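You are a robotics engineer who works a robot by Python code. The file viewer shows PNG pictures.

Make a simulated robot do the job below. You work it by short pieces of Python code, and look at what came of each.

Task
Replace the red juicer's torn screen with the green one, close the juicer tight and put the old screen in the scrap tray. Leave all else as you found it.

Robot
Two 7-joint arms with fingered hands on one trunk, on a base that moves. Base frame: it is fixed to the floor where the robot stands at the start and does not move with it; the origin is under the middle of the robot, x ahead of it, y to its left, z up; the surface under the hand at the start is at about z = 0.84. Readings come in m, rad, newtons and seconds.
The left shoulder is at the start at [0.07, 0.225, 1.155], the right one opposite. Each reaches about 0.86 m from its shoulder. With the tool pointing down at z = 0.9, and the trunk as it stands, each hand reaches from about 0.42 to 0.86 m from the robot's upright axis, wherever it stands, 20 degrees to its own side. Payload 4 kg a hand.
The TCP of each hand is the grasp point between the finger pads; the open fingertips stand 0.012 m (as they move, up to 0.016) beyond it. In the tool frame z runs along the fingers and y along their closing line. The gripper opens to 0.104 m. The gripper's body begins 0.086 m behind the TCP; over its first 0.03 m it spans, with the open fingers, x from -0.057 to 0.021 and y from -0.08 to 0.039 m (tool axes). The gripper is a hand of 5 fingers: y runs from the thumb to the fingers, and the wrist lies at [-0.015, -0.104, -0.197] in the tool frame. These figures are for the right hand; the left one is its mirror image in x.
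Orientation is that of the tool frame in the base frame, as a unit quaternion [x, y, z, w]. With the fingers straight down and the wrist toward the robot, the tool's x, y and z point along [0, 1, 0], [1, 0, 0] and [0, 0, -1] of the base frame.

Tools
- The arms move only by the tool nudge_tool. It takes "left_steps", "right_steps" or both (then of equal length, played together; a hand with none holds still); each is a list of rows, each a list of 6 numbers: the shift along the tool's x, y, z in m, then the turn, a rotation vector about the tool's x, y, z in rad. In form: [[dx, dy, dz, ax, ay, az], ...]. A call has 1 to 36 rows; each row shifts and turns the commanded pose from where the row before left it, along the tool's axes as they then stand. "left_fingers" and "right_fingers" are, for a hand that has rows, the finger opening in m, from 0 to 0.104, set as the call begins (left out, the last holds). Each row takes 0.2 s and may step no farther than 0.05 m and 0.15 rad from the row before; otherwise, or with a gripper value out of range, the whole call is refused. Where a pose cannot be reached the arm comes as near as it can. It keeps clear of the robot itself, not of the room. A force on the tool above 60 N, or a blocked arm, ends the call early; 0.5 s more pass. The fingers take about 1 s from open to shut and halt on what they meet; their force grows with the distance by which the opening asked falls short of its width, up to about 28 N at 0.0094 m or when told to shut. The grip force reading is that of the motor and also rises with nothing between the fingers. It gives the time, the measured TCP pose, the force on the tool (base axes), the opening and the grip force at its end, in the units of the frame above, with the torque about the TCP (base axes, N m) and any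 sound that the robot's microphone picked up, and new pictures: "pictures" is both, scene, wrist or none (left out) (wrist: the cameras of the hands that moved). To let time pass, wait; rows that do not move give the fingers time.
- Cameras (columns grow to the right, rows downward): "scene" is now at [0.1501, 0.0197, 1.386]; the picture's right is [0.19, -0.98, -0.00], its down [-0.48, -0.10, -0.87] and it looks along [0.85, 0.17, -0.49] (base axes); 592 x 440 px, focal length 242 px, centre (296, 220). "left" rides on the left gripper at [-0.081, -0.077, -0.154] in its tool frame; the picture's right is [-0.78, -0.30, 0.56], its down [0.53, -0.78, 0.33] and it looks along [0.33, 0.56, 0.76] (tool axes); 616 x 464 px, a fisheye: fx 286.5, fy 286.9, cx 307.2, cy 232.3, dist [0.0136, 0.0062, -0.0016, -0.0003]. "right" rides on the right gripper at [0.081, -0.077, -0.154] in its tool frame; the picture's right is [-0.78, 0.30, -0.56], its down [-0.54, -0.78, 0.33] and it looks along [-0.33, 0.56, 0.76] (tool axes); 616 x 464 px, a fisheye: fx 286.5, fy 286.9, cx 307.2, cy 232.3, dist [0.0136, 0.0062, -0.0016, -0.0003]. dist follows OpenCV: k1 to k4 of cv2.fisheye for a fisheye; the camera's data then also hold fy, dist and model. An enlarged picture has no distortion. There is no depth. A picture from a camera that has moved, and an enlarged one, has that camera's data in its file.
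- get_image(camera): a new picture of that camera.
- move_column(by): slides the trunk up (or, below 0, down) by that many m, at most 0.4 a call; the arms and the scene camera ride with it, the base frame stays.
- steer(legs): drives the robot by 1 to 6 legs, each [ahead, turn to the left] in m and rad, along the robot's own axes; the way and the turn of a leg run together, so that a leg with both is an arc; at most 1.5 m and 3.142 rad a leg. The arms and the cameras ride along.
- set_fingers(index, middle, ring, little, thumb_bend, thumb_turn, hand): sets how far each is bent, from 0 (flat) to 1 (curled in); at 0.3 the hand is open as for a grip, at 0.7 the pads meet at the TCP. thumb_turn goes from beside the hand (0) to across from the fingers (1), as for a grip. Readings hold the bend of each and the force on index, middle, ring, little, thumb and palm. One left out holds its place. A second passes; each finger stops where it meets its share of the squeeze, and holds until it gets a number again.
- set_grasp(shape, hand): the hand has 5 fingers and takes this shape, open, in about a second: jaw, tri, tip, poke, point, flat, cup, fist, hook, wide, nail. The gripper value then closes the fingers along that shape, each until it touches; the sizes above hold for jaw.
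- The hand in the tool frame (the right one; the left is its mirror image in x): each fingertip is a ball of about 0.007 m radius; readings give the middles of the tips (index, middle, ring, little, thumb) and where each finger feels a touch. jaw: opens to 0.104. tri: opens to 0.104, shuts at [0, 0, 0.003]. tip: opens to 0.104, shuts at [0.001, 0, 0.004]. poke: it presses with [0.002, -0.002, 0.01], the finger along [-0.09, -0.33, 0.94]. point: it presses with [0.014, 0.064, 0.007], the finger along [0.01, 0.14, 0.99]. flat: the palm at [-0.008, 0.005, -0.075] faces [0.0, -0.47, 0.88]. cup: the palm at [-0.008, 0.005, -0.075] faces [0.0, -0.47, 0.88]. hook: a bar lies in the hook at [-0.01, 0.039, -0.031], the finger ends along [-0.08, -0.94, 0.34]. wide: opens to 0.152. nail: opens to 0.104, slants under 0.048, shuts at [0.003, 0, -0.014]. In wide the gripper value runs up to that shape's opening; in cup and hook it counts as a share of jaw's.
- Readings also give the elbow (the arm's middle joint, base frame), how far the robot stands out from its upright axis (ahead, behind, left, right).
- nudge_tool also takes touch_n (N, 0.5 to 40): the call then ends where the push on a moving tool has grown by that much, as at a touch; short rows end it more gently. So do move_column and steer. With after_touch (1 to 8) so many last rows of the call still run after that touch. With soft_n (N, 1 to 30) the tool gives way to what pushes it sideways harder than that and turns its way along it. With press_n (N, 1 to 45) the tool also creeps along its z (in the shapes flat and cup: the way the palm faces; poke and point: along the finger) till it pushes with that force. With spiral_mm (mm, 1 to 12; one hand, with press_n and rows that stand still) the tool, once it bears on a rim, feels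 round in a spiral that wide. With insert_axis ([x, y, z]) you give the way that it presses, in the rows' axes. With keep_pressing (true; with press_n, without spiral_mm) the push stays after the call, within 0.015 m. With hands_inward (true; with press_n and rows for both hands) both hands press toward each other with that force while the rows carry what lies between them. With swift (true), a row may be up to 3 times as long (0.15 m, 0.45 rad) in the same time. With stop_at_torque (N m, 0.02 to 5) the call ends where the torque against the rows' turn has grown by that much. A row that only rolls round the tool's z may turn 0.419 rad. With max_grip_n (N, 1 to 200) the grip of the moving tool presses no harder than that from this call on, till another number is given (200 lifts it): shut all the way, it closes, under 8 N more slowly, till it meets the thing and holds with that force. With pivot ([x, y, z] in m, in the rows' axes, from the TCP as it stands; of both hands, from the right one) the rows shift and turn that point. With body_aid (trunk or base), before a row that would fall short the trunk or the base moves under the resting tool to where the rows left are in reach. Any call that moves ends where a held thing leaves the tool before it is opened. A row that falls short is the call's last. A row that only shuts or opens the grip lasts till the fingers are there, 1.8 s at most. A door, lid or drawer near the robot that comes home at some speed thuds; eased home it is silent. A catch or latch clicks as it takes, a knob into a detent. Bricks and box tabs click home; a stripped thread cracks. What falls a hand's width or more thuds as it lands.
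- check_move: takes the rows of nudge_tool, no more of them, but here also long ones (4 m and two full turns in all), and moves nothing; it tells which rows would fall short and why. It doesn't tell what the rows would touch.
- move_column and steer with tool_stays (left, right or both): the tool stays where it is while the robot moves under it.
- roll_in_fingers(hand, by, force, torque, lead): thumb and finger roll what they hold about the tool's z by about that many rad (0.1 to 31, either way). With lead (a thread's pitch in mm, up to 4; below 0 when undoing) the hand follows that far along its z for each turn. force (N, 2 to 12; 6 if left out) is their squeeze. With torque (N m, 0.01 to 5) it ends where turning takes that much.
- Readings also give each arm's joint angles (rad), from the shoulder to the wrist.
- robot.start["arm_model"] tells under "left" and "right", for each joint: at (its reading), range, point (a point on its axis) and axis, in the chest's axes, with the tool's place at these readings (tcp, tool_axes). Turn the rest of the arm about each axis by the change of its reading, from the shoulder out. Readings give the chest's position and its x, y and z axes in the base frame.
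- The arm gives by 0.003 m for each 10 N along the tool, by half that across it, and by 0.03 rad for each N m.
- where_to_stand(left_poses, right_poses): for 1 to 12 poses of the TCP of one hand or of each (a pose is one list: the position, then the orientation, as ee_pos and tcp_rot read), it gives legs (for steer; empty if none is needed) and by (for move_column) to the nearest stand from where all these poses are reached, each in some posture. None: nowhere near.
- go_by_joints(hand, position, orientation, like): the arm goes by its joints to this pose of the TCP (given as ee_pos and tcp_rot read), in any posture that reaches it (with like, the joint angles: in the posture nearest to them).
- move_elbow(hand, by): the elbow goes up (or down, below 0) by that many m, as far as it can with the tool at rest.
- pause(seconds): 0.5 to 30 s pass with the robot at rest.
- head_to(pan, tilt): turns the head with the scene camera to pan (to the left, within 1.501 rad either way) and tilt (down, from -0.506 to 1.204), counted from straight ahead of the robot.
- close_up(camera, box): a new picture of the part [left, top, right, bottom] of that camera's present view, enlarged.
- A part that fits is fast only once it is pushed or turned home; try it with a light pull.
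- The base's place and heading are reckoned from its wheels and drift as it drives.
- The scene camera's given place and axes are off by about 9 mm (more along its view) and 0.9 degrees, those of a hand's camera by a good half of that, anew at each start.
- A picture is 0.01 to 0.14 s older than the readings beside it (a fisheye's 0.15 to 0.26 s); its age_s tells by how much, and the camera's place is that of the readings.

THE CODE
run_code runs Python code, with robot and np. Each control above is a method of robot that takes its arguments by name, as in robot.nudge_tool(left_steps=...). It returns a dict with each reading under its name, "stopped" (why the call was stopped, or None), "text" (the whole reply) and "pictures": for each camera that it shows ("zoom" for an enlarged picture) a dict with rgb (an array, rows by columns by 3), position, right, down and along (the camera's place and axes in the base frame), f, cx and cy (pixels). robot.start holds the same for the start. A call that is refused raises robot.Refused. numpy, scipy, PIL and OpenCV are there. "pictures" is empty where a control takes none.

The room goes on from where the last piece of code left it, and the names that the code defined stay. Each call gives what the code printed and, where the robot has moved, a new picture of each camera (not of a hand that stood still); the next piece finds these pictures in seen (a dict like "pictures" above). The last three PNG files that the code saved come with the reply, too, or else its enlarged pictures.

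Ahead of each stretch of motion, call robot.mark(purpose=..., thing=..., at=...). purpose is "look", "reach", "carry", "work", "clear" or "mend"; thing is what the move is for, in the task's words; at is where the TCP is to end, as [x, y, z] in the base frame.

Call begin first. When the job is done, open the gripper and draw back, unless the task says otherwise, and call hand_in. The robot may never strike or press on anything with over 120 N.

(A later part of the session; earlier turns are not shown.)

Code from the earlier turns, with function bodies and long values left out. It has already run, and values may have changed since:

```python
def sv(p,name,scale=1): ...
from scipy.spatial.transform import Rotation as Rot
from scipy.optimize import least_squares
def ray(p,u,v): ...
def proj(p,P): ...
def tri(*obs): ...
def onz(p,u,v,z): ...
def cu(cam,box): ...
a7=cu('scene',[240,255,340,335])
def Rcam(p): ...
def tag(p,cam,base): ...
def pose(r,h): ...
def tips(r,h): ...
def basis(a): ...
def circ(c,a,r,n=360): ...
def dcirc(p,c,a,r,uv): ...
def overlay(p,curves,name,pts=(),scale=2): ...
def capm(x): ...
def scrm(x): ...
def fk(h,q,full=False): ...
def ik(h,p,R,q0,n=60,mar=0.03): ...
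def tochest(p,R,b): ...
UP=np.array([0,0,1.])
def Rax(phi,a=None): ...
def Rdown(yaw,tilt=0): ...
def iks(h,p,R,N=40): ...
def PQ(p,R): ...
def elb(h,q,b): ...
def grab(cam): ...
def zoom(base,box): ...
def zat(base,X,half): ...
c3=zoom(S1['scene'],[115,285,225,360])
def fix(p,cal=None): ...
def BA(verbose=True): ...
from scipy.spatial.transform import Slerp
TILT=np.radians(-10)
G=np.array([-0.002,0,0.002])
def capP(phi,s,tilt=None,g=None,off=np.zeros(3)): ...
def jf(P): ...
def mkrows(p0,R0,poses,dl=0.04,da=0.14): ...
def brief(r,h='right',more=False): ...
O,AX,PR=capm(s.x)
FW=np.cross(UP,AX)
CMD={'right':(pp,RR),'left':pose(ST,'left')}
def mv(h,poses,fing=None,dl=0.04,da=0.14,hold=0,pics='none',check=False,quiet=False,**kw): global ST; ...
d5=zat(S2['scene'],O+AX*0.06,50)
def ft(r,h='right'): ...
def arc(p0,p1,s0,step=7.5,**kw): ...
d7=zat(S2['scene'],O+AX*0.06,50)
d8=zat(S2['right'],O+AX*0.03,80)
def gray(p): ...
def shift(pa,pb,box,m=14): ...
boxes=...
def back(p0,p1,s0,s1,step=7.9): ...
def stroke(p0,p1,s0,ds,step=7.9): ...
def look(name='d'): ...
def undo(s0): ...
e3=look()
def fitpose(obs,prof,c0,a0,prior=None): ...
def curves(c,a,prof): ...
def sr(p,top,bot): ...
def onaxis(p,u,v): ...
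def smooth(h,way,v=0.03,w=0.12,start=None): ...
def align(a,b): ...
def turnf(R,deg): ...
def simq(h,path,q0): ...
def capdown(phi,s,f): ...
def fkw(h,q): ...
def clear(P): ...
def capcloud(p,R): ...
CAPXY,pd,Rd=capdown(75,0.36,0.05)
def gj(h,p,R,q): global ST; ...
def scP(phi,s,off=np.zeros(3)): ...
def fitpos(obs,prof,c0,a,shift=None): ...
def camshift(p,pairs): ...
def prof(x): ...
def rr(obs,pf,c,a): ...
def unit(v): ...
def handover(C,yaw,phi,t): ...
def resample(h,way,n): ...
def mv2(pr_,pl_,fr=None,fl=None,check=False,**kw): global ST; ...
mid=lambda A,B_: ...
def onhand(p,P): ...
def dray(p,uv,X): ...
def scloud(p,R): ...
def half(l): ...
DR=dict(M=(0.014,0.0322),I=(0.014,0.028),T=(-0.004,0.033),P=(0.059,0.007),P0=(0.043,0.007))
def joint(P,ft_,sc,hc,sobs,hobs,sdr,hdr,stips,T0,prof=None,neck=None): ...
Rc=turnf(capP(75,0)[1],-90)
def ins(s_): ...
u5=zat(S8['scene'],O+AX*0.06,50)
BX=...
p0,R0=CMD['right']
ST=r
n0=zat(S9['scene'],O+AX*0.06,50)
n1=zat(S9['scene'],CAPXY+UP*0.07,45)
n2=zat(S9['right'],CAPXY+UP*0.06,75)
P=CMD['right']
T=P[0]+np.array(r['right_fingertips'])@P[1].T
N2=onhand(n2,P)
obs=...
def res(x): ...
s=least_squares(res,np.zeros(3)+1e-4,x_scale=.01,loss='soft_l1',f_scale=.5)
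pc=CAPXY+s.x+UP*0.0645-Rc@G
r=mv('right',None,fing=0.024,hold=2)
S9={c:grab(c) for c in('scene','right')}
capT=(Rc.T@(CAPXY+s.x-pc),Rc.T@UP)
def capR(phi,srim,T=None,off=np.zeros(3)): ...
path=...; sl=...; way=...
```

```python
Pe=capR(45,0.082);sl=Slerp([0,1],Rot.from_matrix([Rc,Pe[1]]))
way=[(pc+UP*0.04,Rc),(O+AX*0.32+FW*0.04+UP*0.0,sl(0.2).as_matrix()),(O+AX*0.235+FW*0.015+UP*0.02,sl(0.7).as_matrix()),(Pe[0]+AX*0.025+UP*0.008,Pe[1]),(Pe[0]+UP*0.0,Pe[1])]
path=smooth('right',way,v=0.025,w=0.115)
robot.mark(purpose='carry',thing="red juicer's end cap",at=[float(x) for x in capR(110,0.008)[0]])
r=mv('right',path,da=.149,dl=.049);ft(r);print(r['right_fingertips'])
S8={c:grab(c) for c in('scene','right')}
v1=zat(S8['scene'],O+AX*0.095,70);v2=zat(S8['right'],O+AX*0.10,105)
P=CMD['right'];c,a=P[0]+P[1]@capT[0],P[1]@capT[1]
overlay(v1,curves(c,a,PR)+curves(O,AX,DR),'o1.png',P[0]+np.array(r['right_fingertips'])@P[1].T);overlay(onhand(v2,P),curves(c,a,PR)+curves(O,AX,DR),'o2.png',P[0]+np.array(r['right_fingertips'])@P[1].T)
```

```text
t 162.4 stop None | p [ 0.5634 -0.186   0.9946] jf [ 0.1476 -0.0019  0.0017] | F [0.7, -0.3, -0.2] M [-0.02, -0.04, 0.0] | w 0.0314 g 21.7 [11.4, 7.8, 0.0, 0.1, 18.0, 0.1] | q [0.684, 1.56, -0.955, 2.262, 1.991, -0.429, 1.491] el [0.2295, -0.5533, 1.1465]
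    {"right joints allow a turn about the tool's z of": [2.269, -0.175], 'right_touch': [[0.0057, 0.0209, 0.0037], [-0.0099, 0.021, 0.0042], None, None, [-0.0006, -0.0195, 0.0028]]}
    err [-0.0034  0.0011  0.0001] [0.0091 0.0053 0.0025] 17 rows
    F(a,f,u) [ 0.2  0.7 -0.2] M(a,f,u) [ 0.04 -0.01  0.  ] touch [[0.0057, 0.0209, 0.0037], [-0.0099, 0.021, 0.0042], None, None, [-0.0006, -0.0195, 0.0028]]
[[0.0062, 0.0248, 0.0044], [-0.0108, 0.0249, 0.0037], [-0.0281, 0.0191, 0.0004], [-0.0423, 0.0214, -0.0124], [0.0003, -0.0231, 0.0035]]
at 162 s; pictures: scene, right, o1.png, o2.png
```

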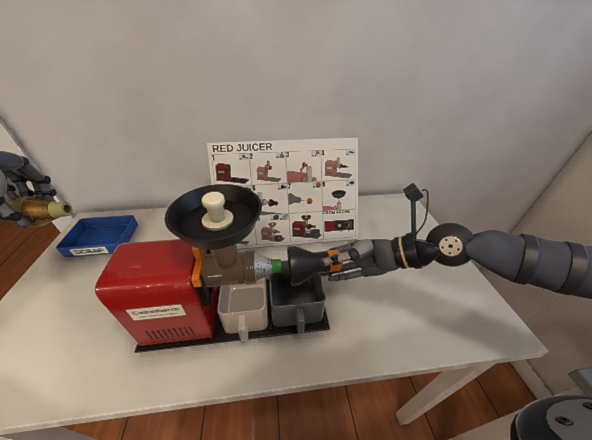

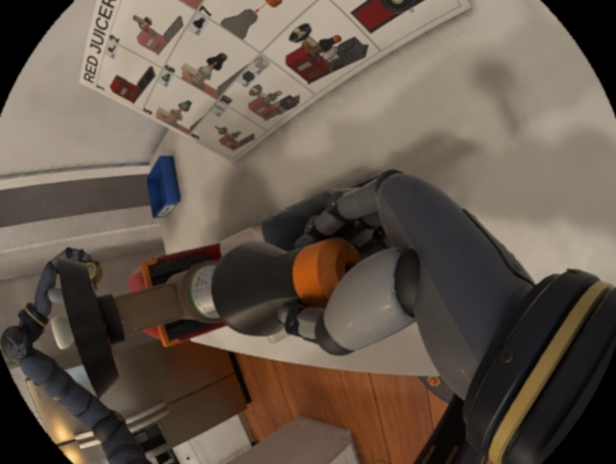

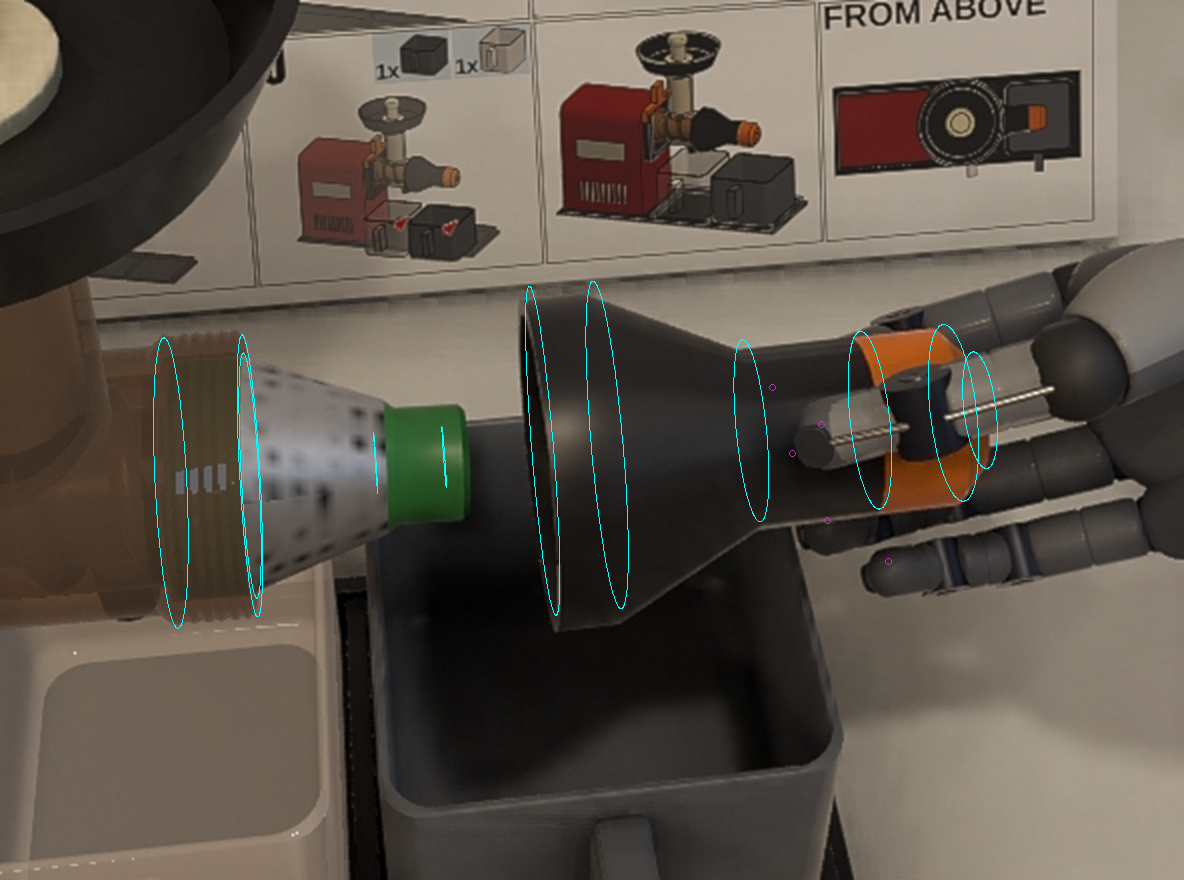

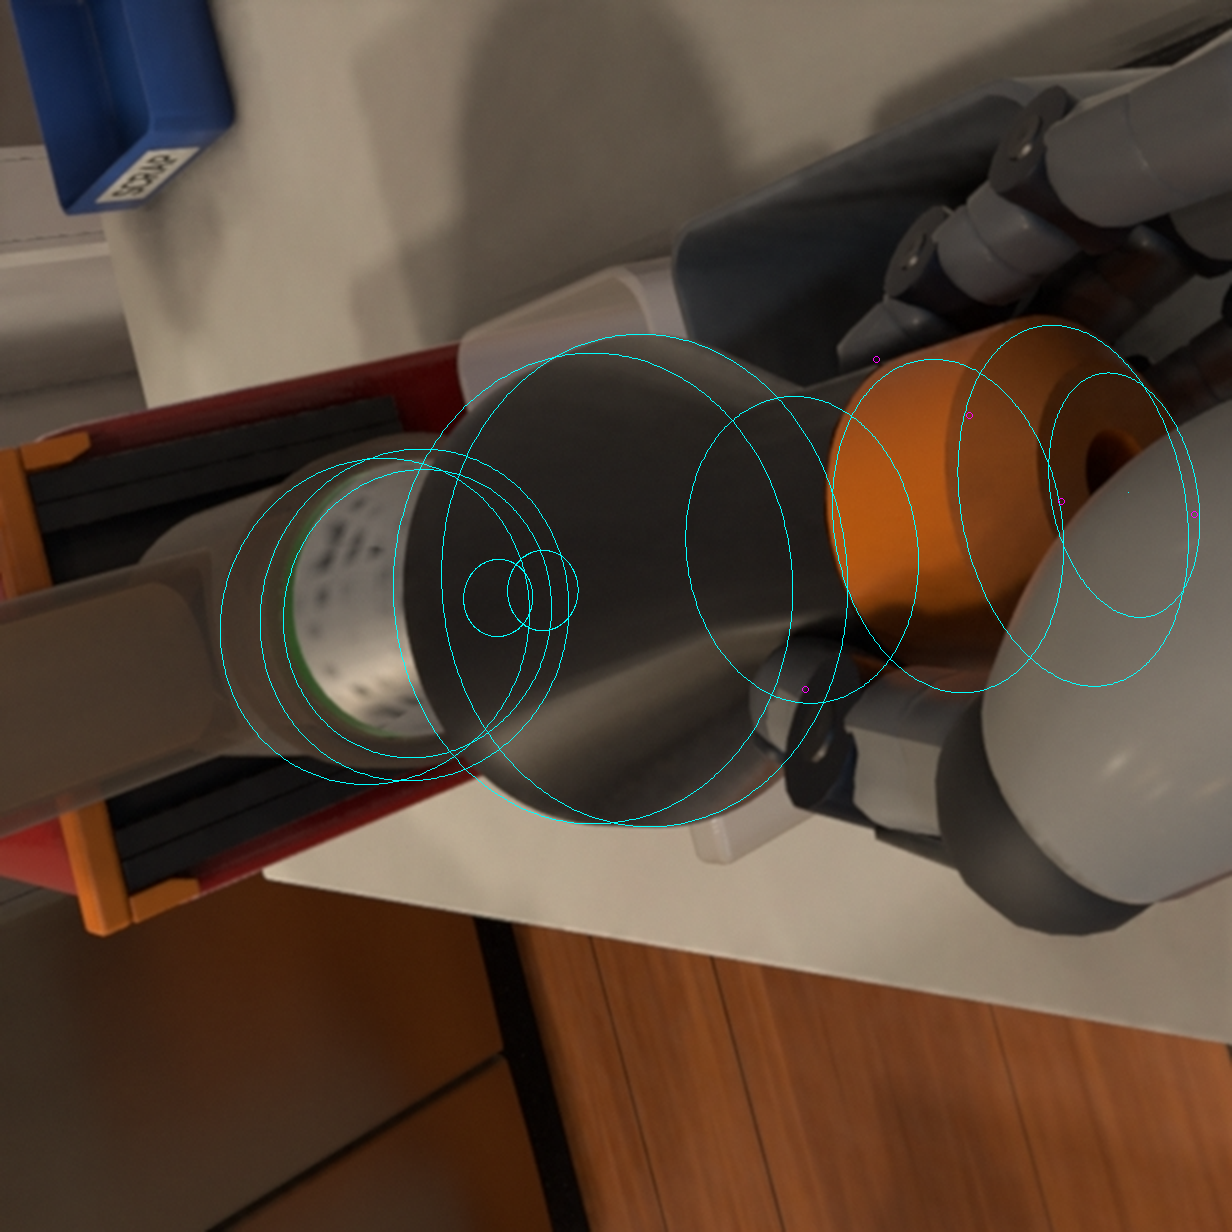

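```python
CMD['right']=(CMD['right'][0],Rot.from_rotvec([0.007,0.0045,-0.001]).as_matrix()@CMD['right'][1]);P=CMD['right']
DR.update(G=(0.0135,0.0273),N=(0.064,0.0128),N0=(0.0465,0.0148))
PR2=dict(PR);PR2['A']=(0,0.0386);PR2['B']=(0.0152,0.0386)
T4,Od4=joint(P,ST['right_fingertips'],v1,v2,
 [('A',half([(527,298),(555,630),(519,340),(552,450),(531,510)])),('B',half([(592,293),(621,623)])),('C',half([(744,348),(761,528)])),('D',half([(859,340),(884,508),(885,480)])),('E',half([(944,329)]))],
 [('A',half([(403,580),(425,470),(440,725),(510,800),(480,395)])),('B',half([(660,336),(680,824)])),('D',half([(828,505),(845,405),(850,610)])),('E',half([(946,470),(970,355),(960,570),(1045,316)])),('F',half([(1038,460),(1060,385)]))],
 [('M',half([(243,333),(259,614),(247,470)])),('N',half([(461,406),(467,519)])),('N0',half([(385,402),(390,526)]))],
 [('G',half([(292,605),(305,520),(320,690),(345,477),(380,735)])),('M',half([(420,433),(400,768)]))],
 [((444,286),3)],capT,prof=PR2)
```

```text
[-0.0013  0.0009  0.001   0.025  -0.0003  0.0029 -0.0005 -0.0004  0.0017 -0.0005  0.0007] [ 0.5  0.3  0.3  0.6  0.7  0.5  0.3  0.8  0.1  0.3  0.   0.9  0.4  1.   0.3  0.7  0.1  0.2  0.4  0.2  0.5  0.3  0.7  0.   0.7  1.3  0.1  0.3  0.5  0.4  0.1
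  1.9  0.1  2.3  0.2  1.   0.7  1.7  0.3  1.7  0.6  0.3  1.   0.3 -0.1  0.2]
in tool (array([0.0079, 0.0009, 0.0665]), array([-0.1493, -0.0003, -0.9888])) | wide end rel. drum axis (s,f,u) [ 0.0813 -0.0033 -0.0008] tilt f,u deg [0.93 0.66] | drum [[-0.      0.0029 -0.0004]]
at 162 s; pictures: none, as the robot has not moved
```

```python
capT=(np.array([0.0083,0.0006,0.0663]),unit([-0.158,0,-0.987]))
OFD=FW*0.0027-UP*0.0004
def capR(phi,srim,T=None,off=None):
    T=T or capT;R=capP(phi,0)[1];R=align(R@T[1],AX)@R
    return O+(OFD if off is None else off)+AX*srim-R@T[0],R
path=[capR(ph,s_) for ph,s_ in zip(np.linspace(48,110,10),[0.074,0.065,0.056,0.047,0.039,0.032,0.027,0.023,0.021,0.020])]
mv('right',path+[capR(110,0.006)]+[capR(x,0.006) for x in np.arange(102,-59,-8)],da=.149,check=True)
r=mv('right',path,da=.149);ft(r)
S8={c:grab(c) for c in('scene','right')}
v3=zat(S8['scene'],O+AX*0.06,50);v4=zat(S8['right'],O+AX*0.03,80)
```

```text
32 every row is in reach
right fingertips at the last pose, as now bent (base frame): [[0.564, -0.105, 0.974], [0.555, -0.106, 0.988], [0.55, -0.111, 1.005], [0.539, -0.124, 1.015], [0.601, -0.113, 1.004]]
t 164.8 stop None | p [ 0.5747 -0.1265  0.9945] jf [ 0.0871 -0.0017  0.0016] | F [0.3, -0.2, -1.6] M [-0.02, -0.05, -0.01] | w 0.0315 g 22.8 [11.7, 8.2, 0.0, 0.1, 19.2, 0.0] | q [-0.166, 0.974, -0.272, 2.285, -0.216, 0.012, 2.25] el [0.1927, -0.4945, 0.9635]
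    {"right joints allow a turn about the tool's z of": [3.316, -6.283], 'right_touch': [[0.0045, 0.0216, 0.0042], [-0.0101, 0.0201, 0.0041], None, None, [-0.0012, -0.0187, 0.003]]}
    err [-0.003   0.0003  0.0001] [-0.0065  0.001  -0.001 ] 10 rows
    F(a,f,u) [ 0.1  0.3 -1.6] M(a,f,u) [ 0.05 -0.01 -0.01] touch [[0.0045, 0.0216, 0.0042], [-0.0101, 0.0201, 0.0041], None, None, [-0.0012, -0.0187, 0.003]]
at 165 s; pictures: scene, right, 306_zoom.png, 307_zoom.png
```

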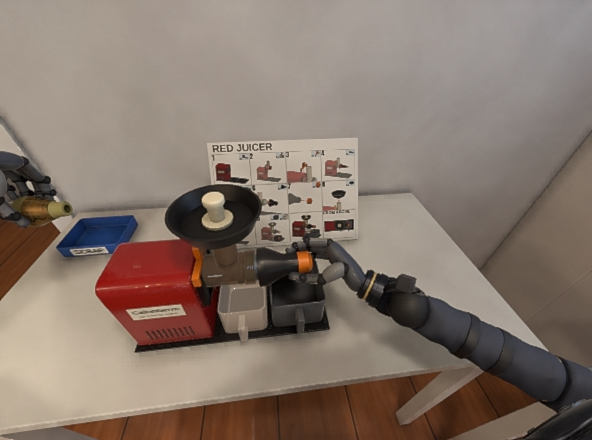

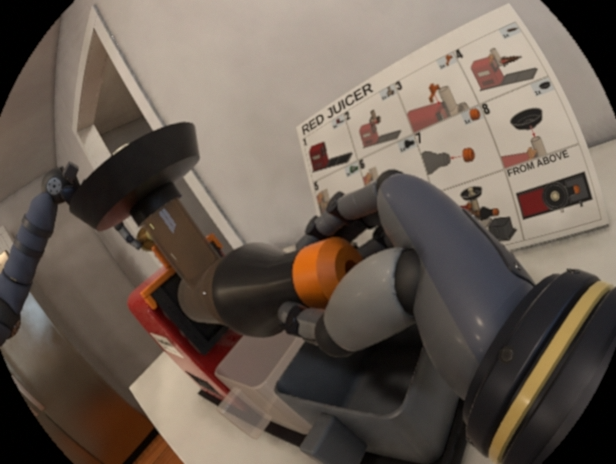

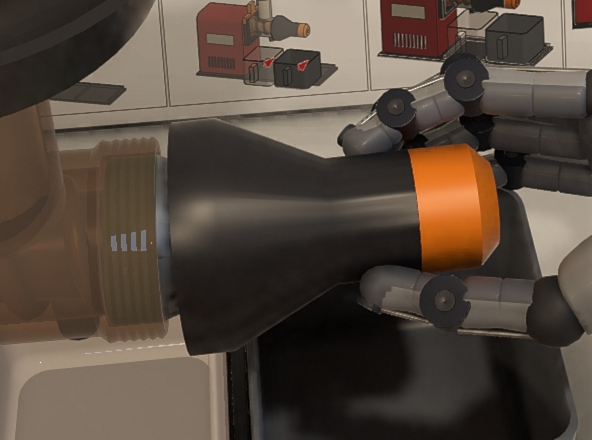

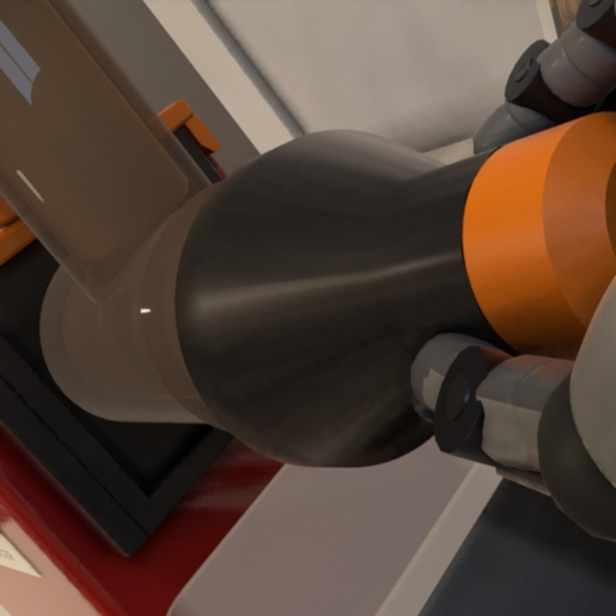

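```python
def edgefit(pic,P,c,a,spec,prof,rng_=5):
    """edge points near predicted circle arcs"""
    pass
P=CMD['right']
Pref=capP(105,0.0665)
def fitcap(P,sc,hc,sobs,hobs,drum_uv):
    H=onhand(hc,P);Sx=dict(sc)
    sh=camshift(sc,[(drum_uv,O+AX*0.0-UP*0.0)]) if drum_uv else np.zeros(3)
    def m(x): return O+x[:3],unit(AX+FW*x[3]+UP*x[4])
    def res(x):
        c,a=m(x);Hx=dict(H);Hx['position']=H['position']+x[5:8]
        return rr([(sc,k,v) for k,v in sobs]+[(Hx,k,v) for k,v in hobs],PR2,c,a)+list(x[5:8]/0.002)
    s=least_squares(res,np.r_[AX*0.01,0,0,0,0,0]+1e-4,x_scale=[.01]*3+[.1,.1]+[.01]*3,loss='soft_l1',f_scale=.5,max_nfev=40);c,a=m(s.x)
    print(np.round(s.fun,1));print('rim',jf(c)-[0,0,0],'tilt f,u',np.degrees(s.x[3:5]),'hand shift',s.x[5:8]);return c,a
cA,aA=fitcap(Pref,d7,d8,[('A',[(112,119),(124,353),(110,230)]),('B',[(152,116),(164,351)]),('C',[(270,159),(275,288)]),('D',[(355,153),(362,210),(364,266)]),('E',[(417,149)]),('F',[(442,210)])],
 [('A',[(106,300),(125,215),(135,400),(200,460)]),('B',[(275,128),(280,473)]),('D',[(413,250),(430,185),(430,325)]),('E',[(499,240),(515,160),(512,305),(570,129)]),('F',[(564,235),(580,180)])],None)
cB,aB=fitcap(P,v3,v4,[('A',[(170,124),(190,355),(171,230)]),('B',[(211,119),(230,351)]),('C',[(328,158),(339,285)]),('D',[(408,149),(418,205),(421,271)]),('E',[(471,144),(481,264)]),('F',[(499,205)])],
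 [('A',[(175,300),(195,215),(200,395),(262,453)]),('B',[(335,130),(335,466)]),('D',[(463,235),(480,170),(482,310)]),('E',[(543,205),(560,130),(556,275)]),('F',[(606,205)])],None)
print({k:shift(d7,v3,b,25).tolist() for k,b in BX.items() if k in('drum','sheet','cup')},d7['position'],v3['position'])
overlay(v3,curves(cB,aB,PR2),'o1.png');overlay(d7,curves(cA,aA,PR2),'o2.png')
```

```text
[0.2 0.1 0.9 2.5 2.2 0.5 0.3 0.2 0.2 0.1 0.6 0.3 0.1 0.6 0.7 0.  0.5 0.3 0.  0.  0.3 0.3 0.7 0.2 0.1 0.2 0.6 0.1 0.1 0.4]
rim [[0.0008 0.0014 0.0006]] tilt f,u [-0.6749 -0.6409] hand shift [0.0001 0.0002 0.0009]
[ 0.1  0.1  0.4  1.6  2.2  1.1  0.7  0.   0.4  0.   0.2  0.2  0.4  0.1  0.4  0.1  0.2  0.1  0.   0.2  0.5  0.2  0.   1.   0.2  0.3 -0.5  0.3 -0.3]
rim [[ 0.0201  0.0023 -0.0034]] tilt f,u [-0.1455  2.1706] hand shift [-0.0011  0.0005 -0.0005]
{'sheet': [1.03, 2.17, 1.0], 'drum': [1.96, 4.36, 1.0], 'cup': [1.62, 3.55, 0.67]} [ 0.2754 -0.0275  1.3642] [ 0.2757 -0.0269  1.3657]
at 165 s; pictures: o1.png, o2.png
```

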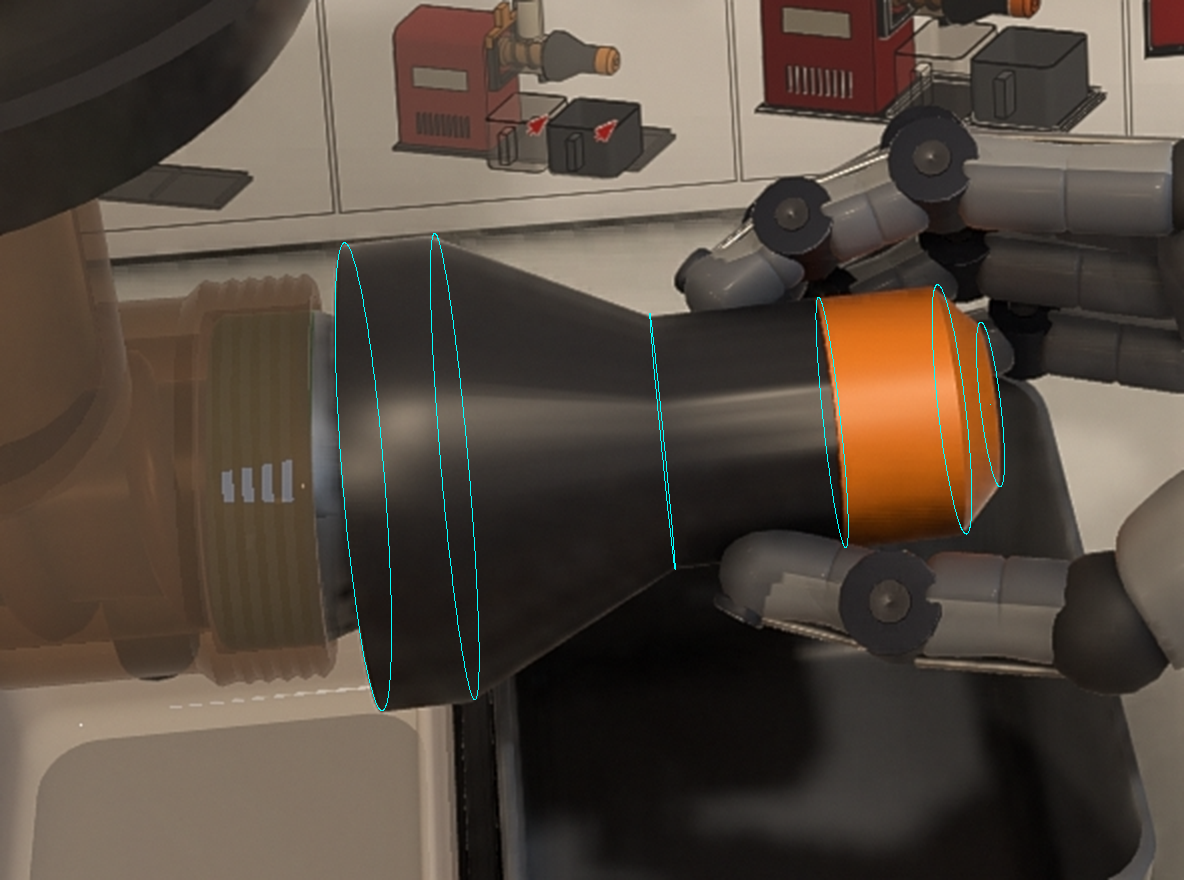

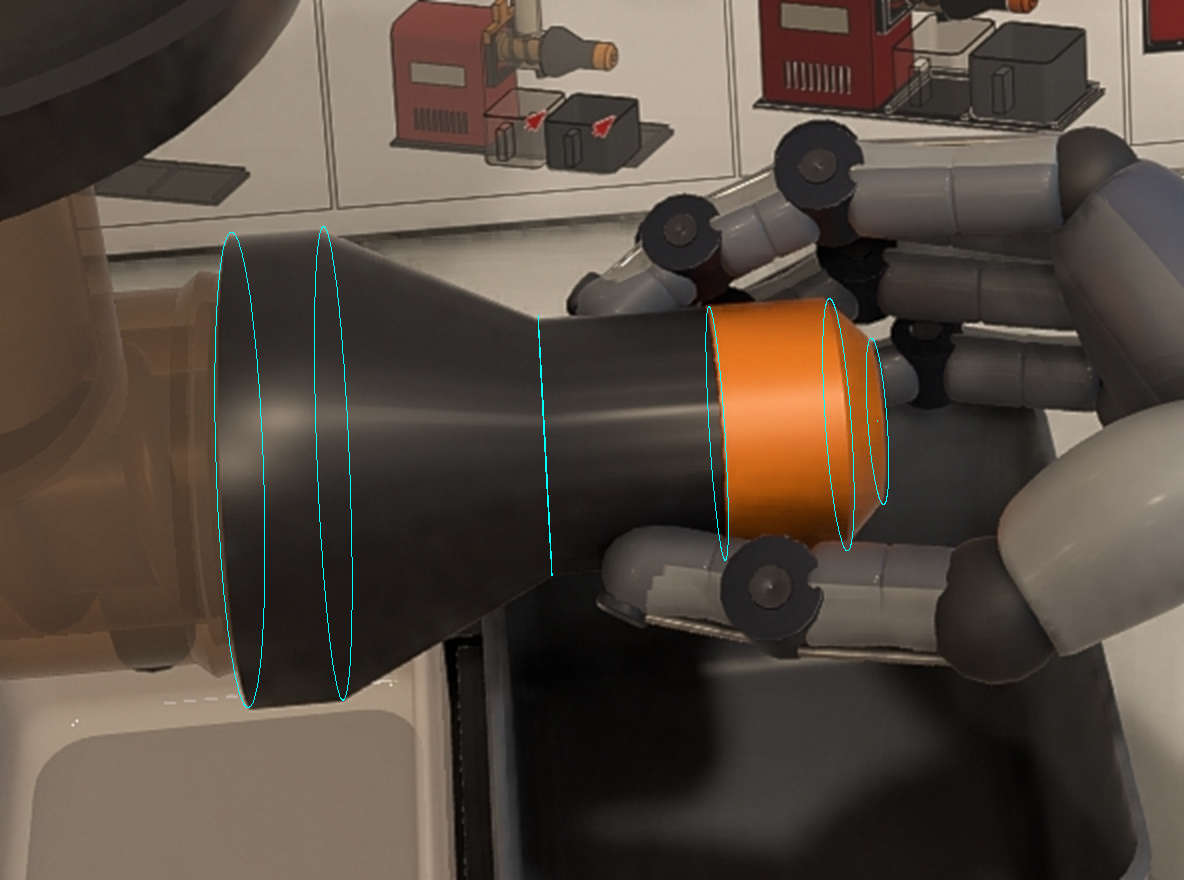

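```python
Xm,e=tri((fix(a7),429,270),(fix(c3),513,133),(fix(onhand(d8,Pref)),112,572));print(Xm,e,jf(Xm))
def perp(p,uv,X): 
    d=dray(p,uv,X);return np.round([d@AX,d@FW,d[2]],1)
A=onhand(d8,Pref);Bq=onhand(v4,P)
Xm=Xm-dray(A,(112,572),Xm)/1000
print('mount corner: model minus seen (mm)',perp(Bq,(130,557),Xm))
o,d=ray(fix(A),172,135);Xc=o+d*((-0.065-(o-O)@AX)/(d@AX));print(jf(Xc));print('clip',perp(Bq,(220,147),Xc))
o,d=ray(fix(A),128,87);Xc=o+d*((-0.075-(o-O)@AX)/(d@AX));print(jf(Xc));print('clip',perp(Bq,(180,100),Xc))
# cap pose in the tool frame, both pictures
TA=(Pref[1].T@(cA-Pref[0]-[0.0001,0.0002,0.0009]),Pref[1].T@aA);TB=(P[1].T@(cB-P[0]-[-0.0011,0.0005,-0.0005]),P[1].T@aB)
print('ref in tool',TA,'nominal',Pref[1].T@(O+AX*0.0015-Pref[0]),Pref[1].T@AX);print('now in tool',TB,'assumed',capT)
print('view dir',np.round([ray(fix(Bq),150,300)[1]@v for v in(AX,FW,UP)],2))
```

```text
[0.5595 0.0406 0.9468] [0.0007, 0.0006, 0.0004] [[-0.0744 -0.0473 -0.0461]]
mount corner: model minus seen (mm) [-0.2 -2.2 -0.5]
[[-0.065   0.0493  0.0294]]
clip [-0.9 -2.  -1.2]
[[-0.075   0.0545  0.0478]]
clip [-0.6 -1.3 -2.1]
ref in tool (array([0.0088, 0.0012, 0.0666]), array([-0.1813, -0.0143, -0.9833])) nominal [ 0.0093 -0.      0.066 ] [-0.1736  0.     -0.9848]
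now in tool (array([0.0057, 0.0005, 0.0663]), array([-0.122 ,  0.0106, -0.9925])) assumed (array([0.0083, 0.0006, 0.0663]), array([-0.1581,  0.    , -0.9874]))
view dir [-0.92  0.35 -0.2 ]
at 165 s; pictures: none, as the robot has not moved
```

```python
capT=(np.array([0.0059,0.0001,0.0663]),unit([-0.12,0.014,-0.9927]));OFD=FW*0.002+UP*0.001
robot.mark(purpose='work',thing="red juicer's end cap: start it on the thread and screw it on",at=[float(x) for x in capR(-58,0.005)[0]])
r=mv('right',[capR(110,0.019),capR(110,0.0175),capR(110,0.0)],dl=0.0018,touch_n=3.5);ft(r)
S8={c:grab(c) for c in('scene','right')}
v5=zat(S8['scene'],O+AX*0.06,50);v6=zat(S8['right'],O+AX*0.03,80)
def capout(p):
    a=shift(d5,p,boxes['drum2'],30)
    g=gray(p);y=int(round(235+a[1]));row=g[y-6:y+7].mean(0);x0=int(95+a[0]);dd=np.diff(row[x0:x0+90]);i=np.argmin(dd)
    return a,x0+i+.5
print(capout(d5),capout(e3),capout(v3),capout(v5))
```

```text
t 167.7 stop stopped in row 12 (right hand): the force on the tool changed by as much as was asked; the commanded pose now lies on the row's line, as far along as the tool got | p [ 0.5773 -0.1131  0.9953] jf [ 0.0734 -0.0016  0.0024] | F [-0.6, -1.9, -1.2] M [-0.04, 0.0, 0.01] | w 0.0284 g 20.1 [9.9, 7.8, 0.1, 0.0, 17.8, 0.0] | q [-0.127, 0.911, -0.319, 2.276, -0.218, 0.0, 2.229] el [0.1962, -0.4812, 0.9487]
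    {"right joints allow a turn about the tool's z of": [3.316, -6.283], 'stopped in row 12 (right hand)': "the force on the tool changed by as much as was asked; the commanded pose now lies on the row's line, as far along as the tool got", 'right_touch': [[0.0048, 0.0187, 0.0042], [-0.0106, 0.0204, 0.0042], None, None, [-0.0012, -0.0205, 0.0028]]}
    err [0. 0. 0.] [0. 0. 0.] 13 rows
    F(a,f,u) [ 2.  -0.2 -1.2] M(a,f,u) [ 0.01 -0.04  0.01] touch [[0.0048, 0.0187, 0.0042], [-0.0106, 0.0204, 0.0042], None, None, [-0.0012, -0.0205, 0.0028]]
(array([-0.01,  0.01,  1.  ]), np.float64(101.5)) (array([-5.94,  1.72,  1.  ]), np.float64(102.5)) (array([-1.77,  2.56,  1.  ]), np.float64(145.5)) (array([-2.71,  1.65,  1.  ]), np.float64(98.5))
at 168 s; pictures: scene, right, 312_zoom.png, 313_zoom.png
```

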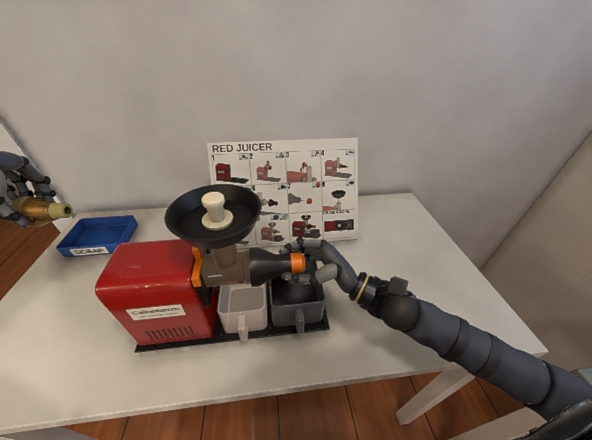

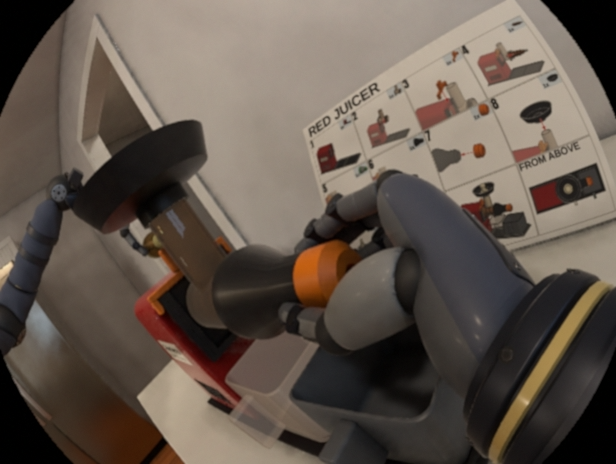

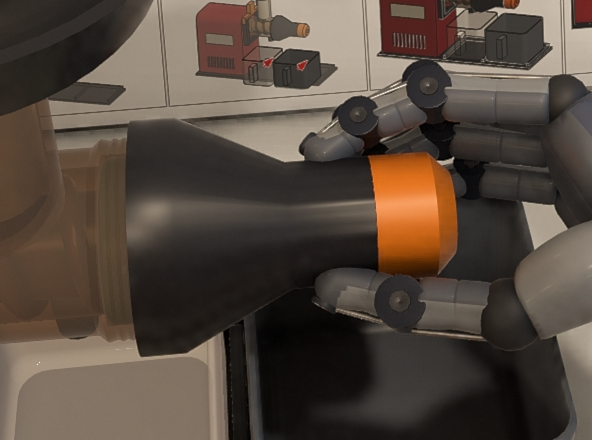

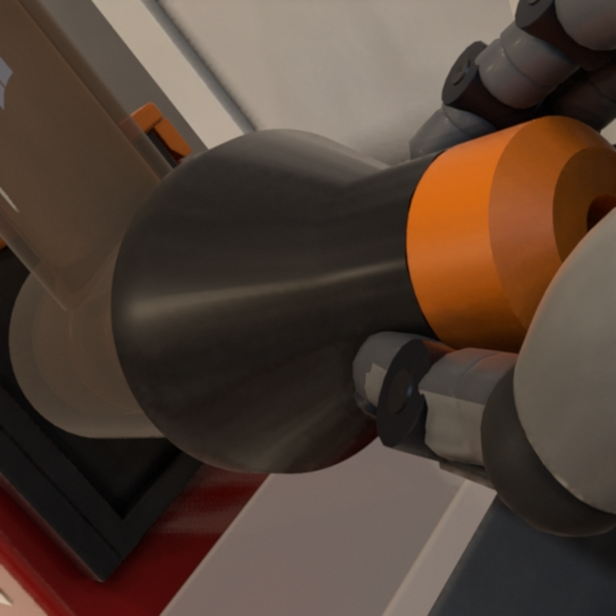

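```python
CMD['right']=capR(110,0.0065)
phs=np.linspace(110,-58,23)[1:]
path=[capR(110,0.004)]+[capR(ph,0.0035-0.0015*(110-ph)/168) for ph in phs]
r=mv('right',path,da=.149,stop_at_torque=0.4,hold=2);ft(r);print(r['right_fingertips'])
w1=look()
```

```text
t 172.8 stop None | p [ 0.5811 -0.1108  0.9933] jf [0.0704 0.0017 0.0004] | F [-0.7, -6.3, -1.4] M [0.02, -0.05, -0.01] | w 0.0291 g 14.4 [8.3, 6.9, 0.1, 0.0, 13.7, 0.0] | q [0.913, 0.955, -1.014, 1.677, 2.527, -1.415, 2.693] el [0.3725, -0.4858, 1.0403]
    {"right joints allow a turn about the tool's z of": [0.524, -6.283], 'right_mean force': [-1.22, -5.4, -0.9], 'right_touch': [[0.0056, 0.0187, 0.004], [-0.0094, 0.0208, 0.0036], None, None, [0.0006, -0.0197, 0.0026]]}
    err [-0.0026 -0.0015  0.0007] [ 0.0016 -0.0041  0.0018] 25 rows
    F(a,f,u) [ 5.5 -0.2 -0.9] M(a,f,u) [ 0.05  0.03 -0.01] touch [[0.0056, 0.0187, 0.004], [-0.0094, 0.0208, 0.0036], None, None, [0.0006, -0.0197, 0.0026]]
[[0.0064, 0.0215, 0.0041], [-0.0115, 0.0238, 0.0034], [-0.0279, 0.016, 0.0015], [-0.0428, 0.0175, -0.0123], [0.0017, -0.0229, 0.0031]]
drum [-4.27 -0.59  1.  ] cap [ 9.28 -2.02  0.99] out mm 4.61
at 173 s; pictures: scene, right, 317_zoom.png
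```

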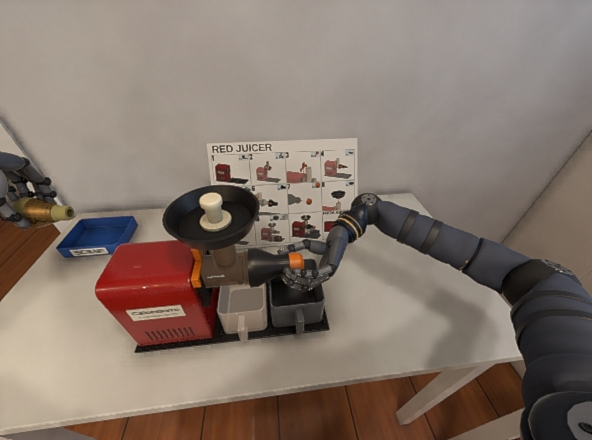

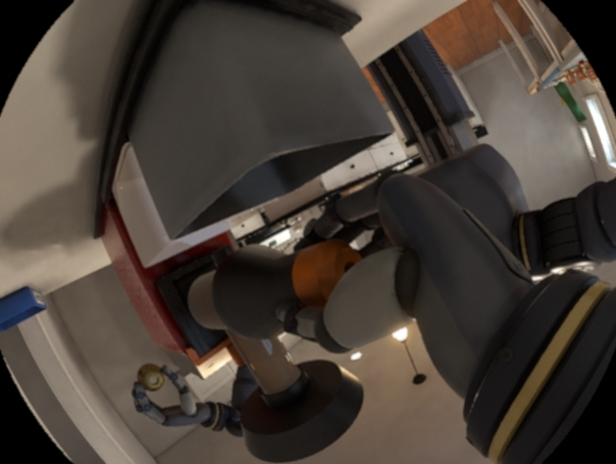

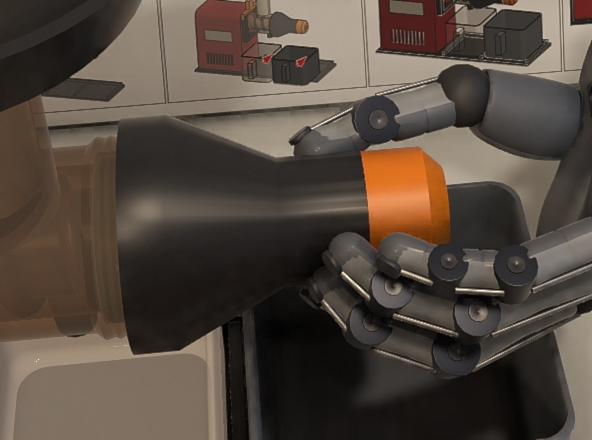

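```python
r=mv('right',[capR(-58,0.0085)],dl=0.004,hold=3);ft(r)
w2=look()
```

```text
t 173.9 stop None | p [ 0.5812 -0.1129  0.992 ] jf [ 0.0725  0.0022 -0.0009] | F [0.2, 1.6, -1.9] M [0.02, -0.06, -0.01] | w 0.0293 g 15.9 [8.4, 6.8, 0.0, 0.0, 13.1, 0.0] | q [0.908, 0.962, -1.012, 1.677, 2.529, -1.419, 2.688] el [0.3733, -0.4845, 1.0405]
    {"right joints allow a turn about the tool's z of": [0.524, -6.283], 'right_mean force': [0.73, 1.63, -2.23], 'right_touch': [[0.0045, 0.0206, 0.0038], [-0.0098, 0.02, 0.003], None, None, [0.0004, -0.0199, 0.003]]}
    err [-0.0013  0.0028 -0.0006] [ 0.0004 -0.0034  0.0025] 5 rows
    F(a,f,u) [-1.7  0.4 -2.2] M(a,f,u) [ 0.06  0.03 -0.01] touch [[0.0045, 0.0206, 0.0038], [-0.0098, 0.02, 0.003], None, None, [0.0004, -0.0199, 0.003]]
drum [-4.13 -0.41  1.  ] cap [11.   -1.86  0.99] out mm 5.14
at 174 s; pictures: scene, 321_zoom.png
```

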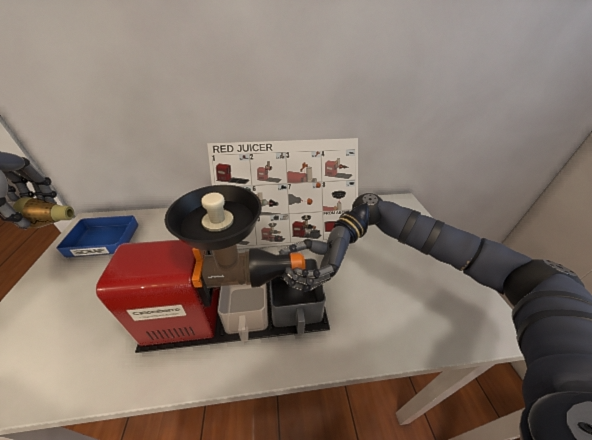

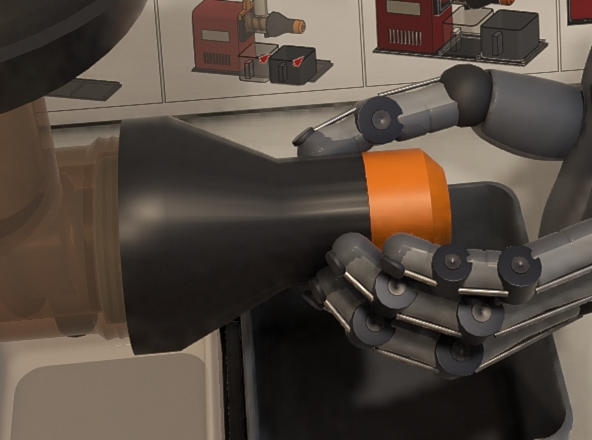

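```python
OF2=FW*0.002+UP*0.0002
def arcs(p0,p1,s0,s1,step=7.9):
    n=int(np.ceil(abs(p1-p0)/step));return [capP(p0+(p1-p0)*t,s0+(s1-s0)*t,off=OF2) for t in np.linspace(0,1,n+1)[1:]]
def tighten(s0,ph0=-58,lim=0.45,to=-58,start=112):
    r=mv('right',[CMD['right']]+arcs(ph0,start,s0+0.001,s0),fing=0.06,stop_at_torque=0.4,da=.149);ft(r)
    if not r['stopped']:
        r=mv('right',[CMD['right']]*2+arcs(start,to,s0,s0-0.0025*(start-to)/170),fing=0.018,stop_at_torque=lim,da=.149);ft(r)
    return r
robot.mark(purpose='work',thing="red juicer's end cap: screw it on",at=[float(x) for x in capP(-58,0.065)[0]])
r=tighten(0.0685);w3=look()
if not r['stopped']:
    r=tighten(0.067);w4=look()
```

```text
t 180.0 stop None | p [ 0.5785 -0.1097  0.996 ] jf [ 0.0698 -0.001   0.0031] | F [-0.6, 0.1, 0.0] M [0.02, 0.03, 0.0] | w 0.0605 g 0.1 [0.1, 0.0, 0.1, 0.0, 0.1, 0.0] | q [-0.096, 0.941, -0.349, 2.286, -0.175, -0.03, 2.145] el [0.2041, -0.4864, 0.9563]
    {"right joints allow a turn about the tool's z of": [3.316, -6.283]}
    err [-0.0021  0.0007  0.0008] [-0.0042  0.0007  0.0035] 23 rows
    F(a,f,u) [ 0.  -0.6  0. ] M(a,f,u) [-0.03  0.01  0.  ] touch None
t 185.8 stop None | p [ 0.5829 -0.1086  0.9905] jf [ 0.068   0.0031 -0.0024] | F [-0.7, -0.4, 0.8] M [0.01, -0.06, 0.0] | w 0.0267 g 26.3 [17.1, 12.2, 0.0, 0.0, 24.5, 0.1] | q [0.949, 0.953, -1.089, 1.648, 2.59, -1.412, 2.608] el [0.3778, -0.4841, 1.0419]
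    {"right joints allow a turn about the tool's z of": [0.524, -6.283], 'right_touch': [[0.0042, 0.0195, 0.0054], [-0.009, 0.0202, 0.0041], None, None, [-0.0014, -0.019, 0.0028]]}
    err [-0.0002 -0.0003 -0.0006] [-0.0028  0.0023  0.0019] 24 rows
    F(a,f,u) [ 0.5 -0.6  0.8] M(a,f,u) [0.06 0.02 0.  ] touch [[0.0042, 0.0195, 0.0054], [-0.009, 0.0202, 0.0041], None, None, [-0.0014, -0.019, 0.0028]]
drum [-1.95  3.55  1.  ] cap [8.74 2.87 0.99] out mm 3.63
t 191.7 stop None | p [ 0.5785 -0.1105  0.9957] jf [ 0.0706 -0.0009  0.0028] | F [0.8, 0.5, 0.0] M [-0.03, 0.0, 0.03] | w 0.0596 g 0.1 [0.1, 0.0, 0.1, 0.1, 0.0, 0.0] | q [-0.099, 0.941, -0.349, 2.288, -0.361, -0.035, 2.332] el [0.2035, -0.4852, 0.9531]
    {"right joints allow a turn about the tool's z of": [3.316, -6.283]}
    err [-0.0024 -0.0016  0.0005] [-0.0022 -0.0013 -0.0031] 23 rows
    F(a,f,u) [-0.6  0.7  0. ] M(a,f,u) [ 0.01 -0.03  0.03] touch None
t 197.5 stop None | p [ 0.5813 -0.1084  0.9922] jf [ 0.0681  0.0015 -0.0007] | F [0.6, -2.0, 2.1] M [0.02, -0.08, -0.03] | w 0.029 g 27.9 [15.2, 8.6, 0.0, 0.0, 25.4, 0.0] | q [1.038, 0.977, -1.215, 1.653, 2.653, -1.384, 2.555] el [0.3821, -0.488, 1.0572]
    {"right joints allow a turn about the tool's z of": [0.524, -1.92], 'right_touch': [[0.006, 0.0205, 0.004], [-0.0098, 0.0187, 0.0038], None, None, [0.0007, -0.0204, 0.0032]]}
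    err [-0.0021 -0.0016  0.0011] [-0.0005 -0.0015  0.0003] 24 rows
    F(a,f,u) [1.9 1.  2.1] M(a,f,u) [ 0.07  0.03 -0.03] touch [[0.006, 0.0205, 0.004], [-0.0098, 0.0187, 0.0038], None, None, [0.0007, -0.0204, 0.0032]]
drum [-2.64  1.4   1.  ] cap [3.39 1.21 1.  ] out mm 2.05
at 197 s; pictures: scene, right, 326_zoom.png, 330_zoom.png
```

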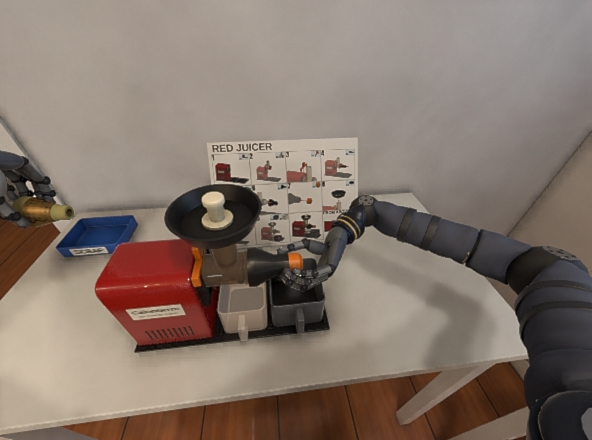

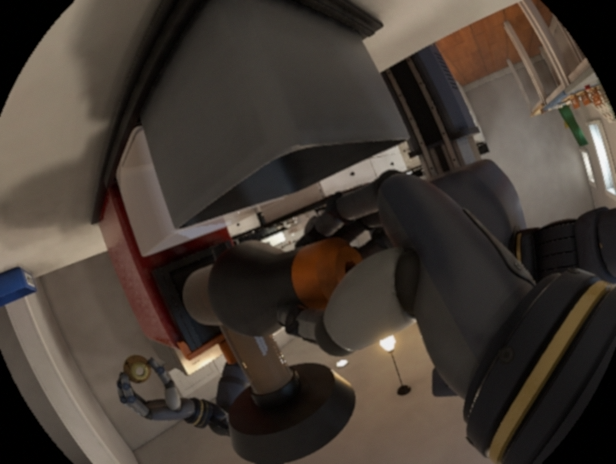

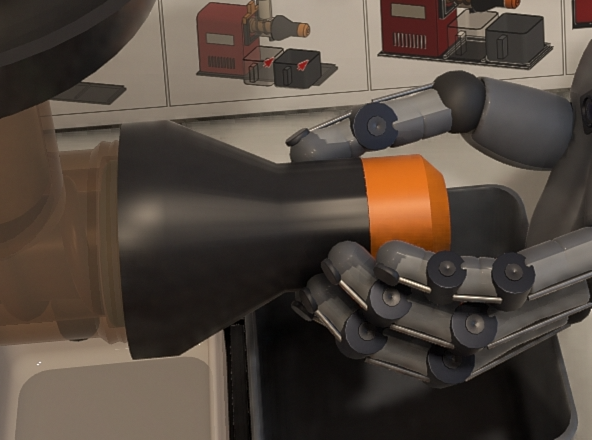

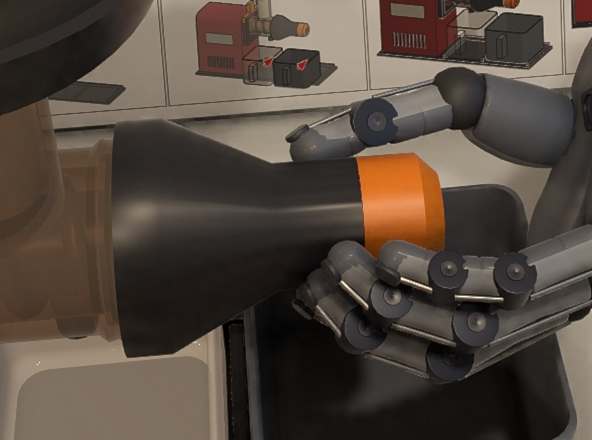

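```python
r=tighten(0.0655,lim=0.4);w5=look()
```

```text
t 203.3 stop None | p [ 0.5793 -0.1099  0.9957] jf [ 0.0699 -0.0002  0.0028] | F [0.5, 0.4, 0.5] M [0.03, 0.0, 0.02] | w 0.0595 g 0.1 [0.0, 0.0, 0.1, 0.1, 0.0, 0.0] | q [-0.086, 0.951, -0.36, 2.285, -0.442, -0.031, 2.417] el [0.2088, -0.4881, 0.9597]
    {"right joints allow a turn about the tool's z of": [3.316, -6.283]}
    err [-0.0018 -0.0025  0.0005] [-0.0071 -0.0006  0.0073] 23 rows
    F(a,f,u) [-0.5  0.4  0.5] M(a,f,u) [-0.01  0.03  0.02] touch None
t 209.2 stop None | p [ 0.581  -0.1082  0.99  ] jf [ 0.0679  0.0011 -0.0029] | F [-1.2, -0.2, -0.4] M [-0.01, -0.05, 0.02] | w 0.0271 g 27.9 [15.2, 10.2, 0.0, 0.1, 24.0, 0.1] | q [1.047, 0.976, -1.239, 1.646, 2.656, -1.381, 2.538] el [0.3822, -0.4869, 1.0676]
    {"right joints allow a turn about the tool's z of": [0.524, -6.283], 'right_touch': [[0.0061, 0.0197, 0.0047], [-0.0103, 0.02, 0.004], None, None, [0.0005, -0.0205, 0.0029]]}
    err [-0.0027 -0.0028 -0.0011] [-0.0024 -0.0029  0.0028] 24 rows
    F(a,f,u) [ 0.4 -1.1 -0.4] M(a,f,u) [ 0.05 -0.    0.02] touch [[0.0061, 0.0197, 0.0047], [-0.0103, 0.02, 0.004], None, None, [0.0005, -0.0205, 0.0029]]
drum [-0.49  3.21  1.  ] cap [0.66 3.69 0.99] out mm 0.39
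at 209 s; pictures: scene, 335_zoom.png
```

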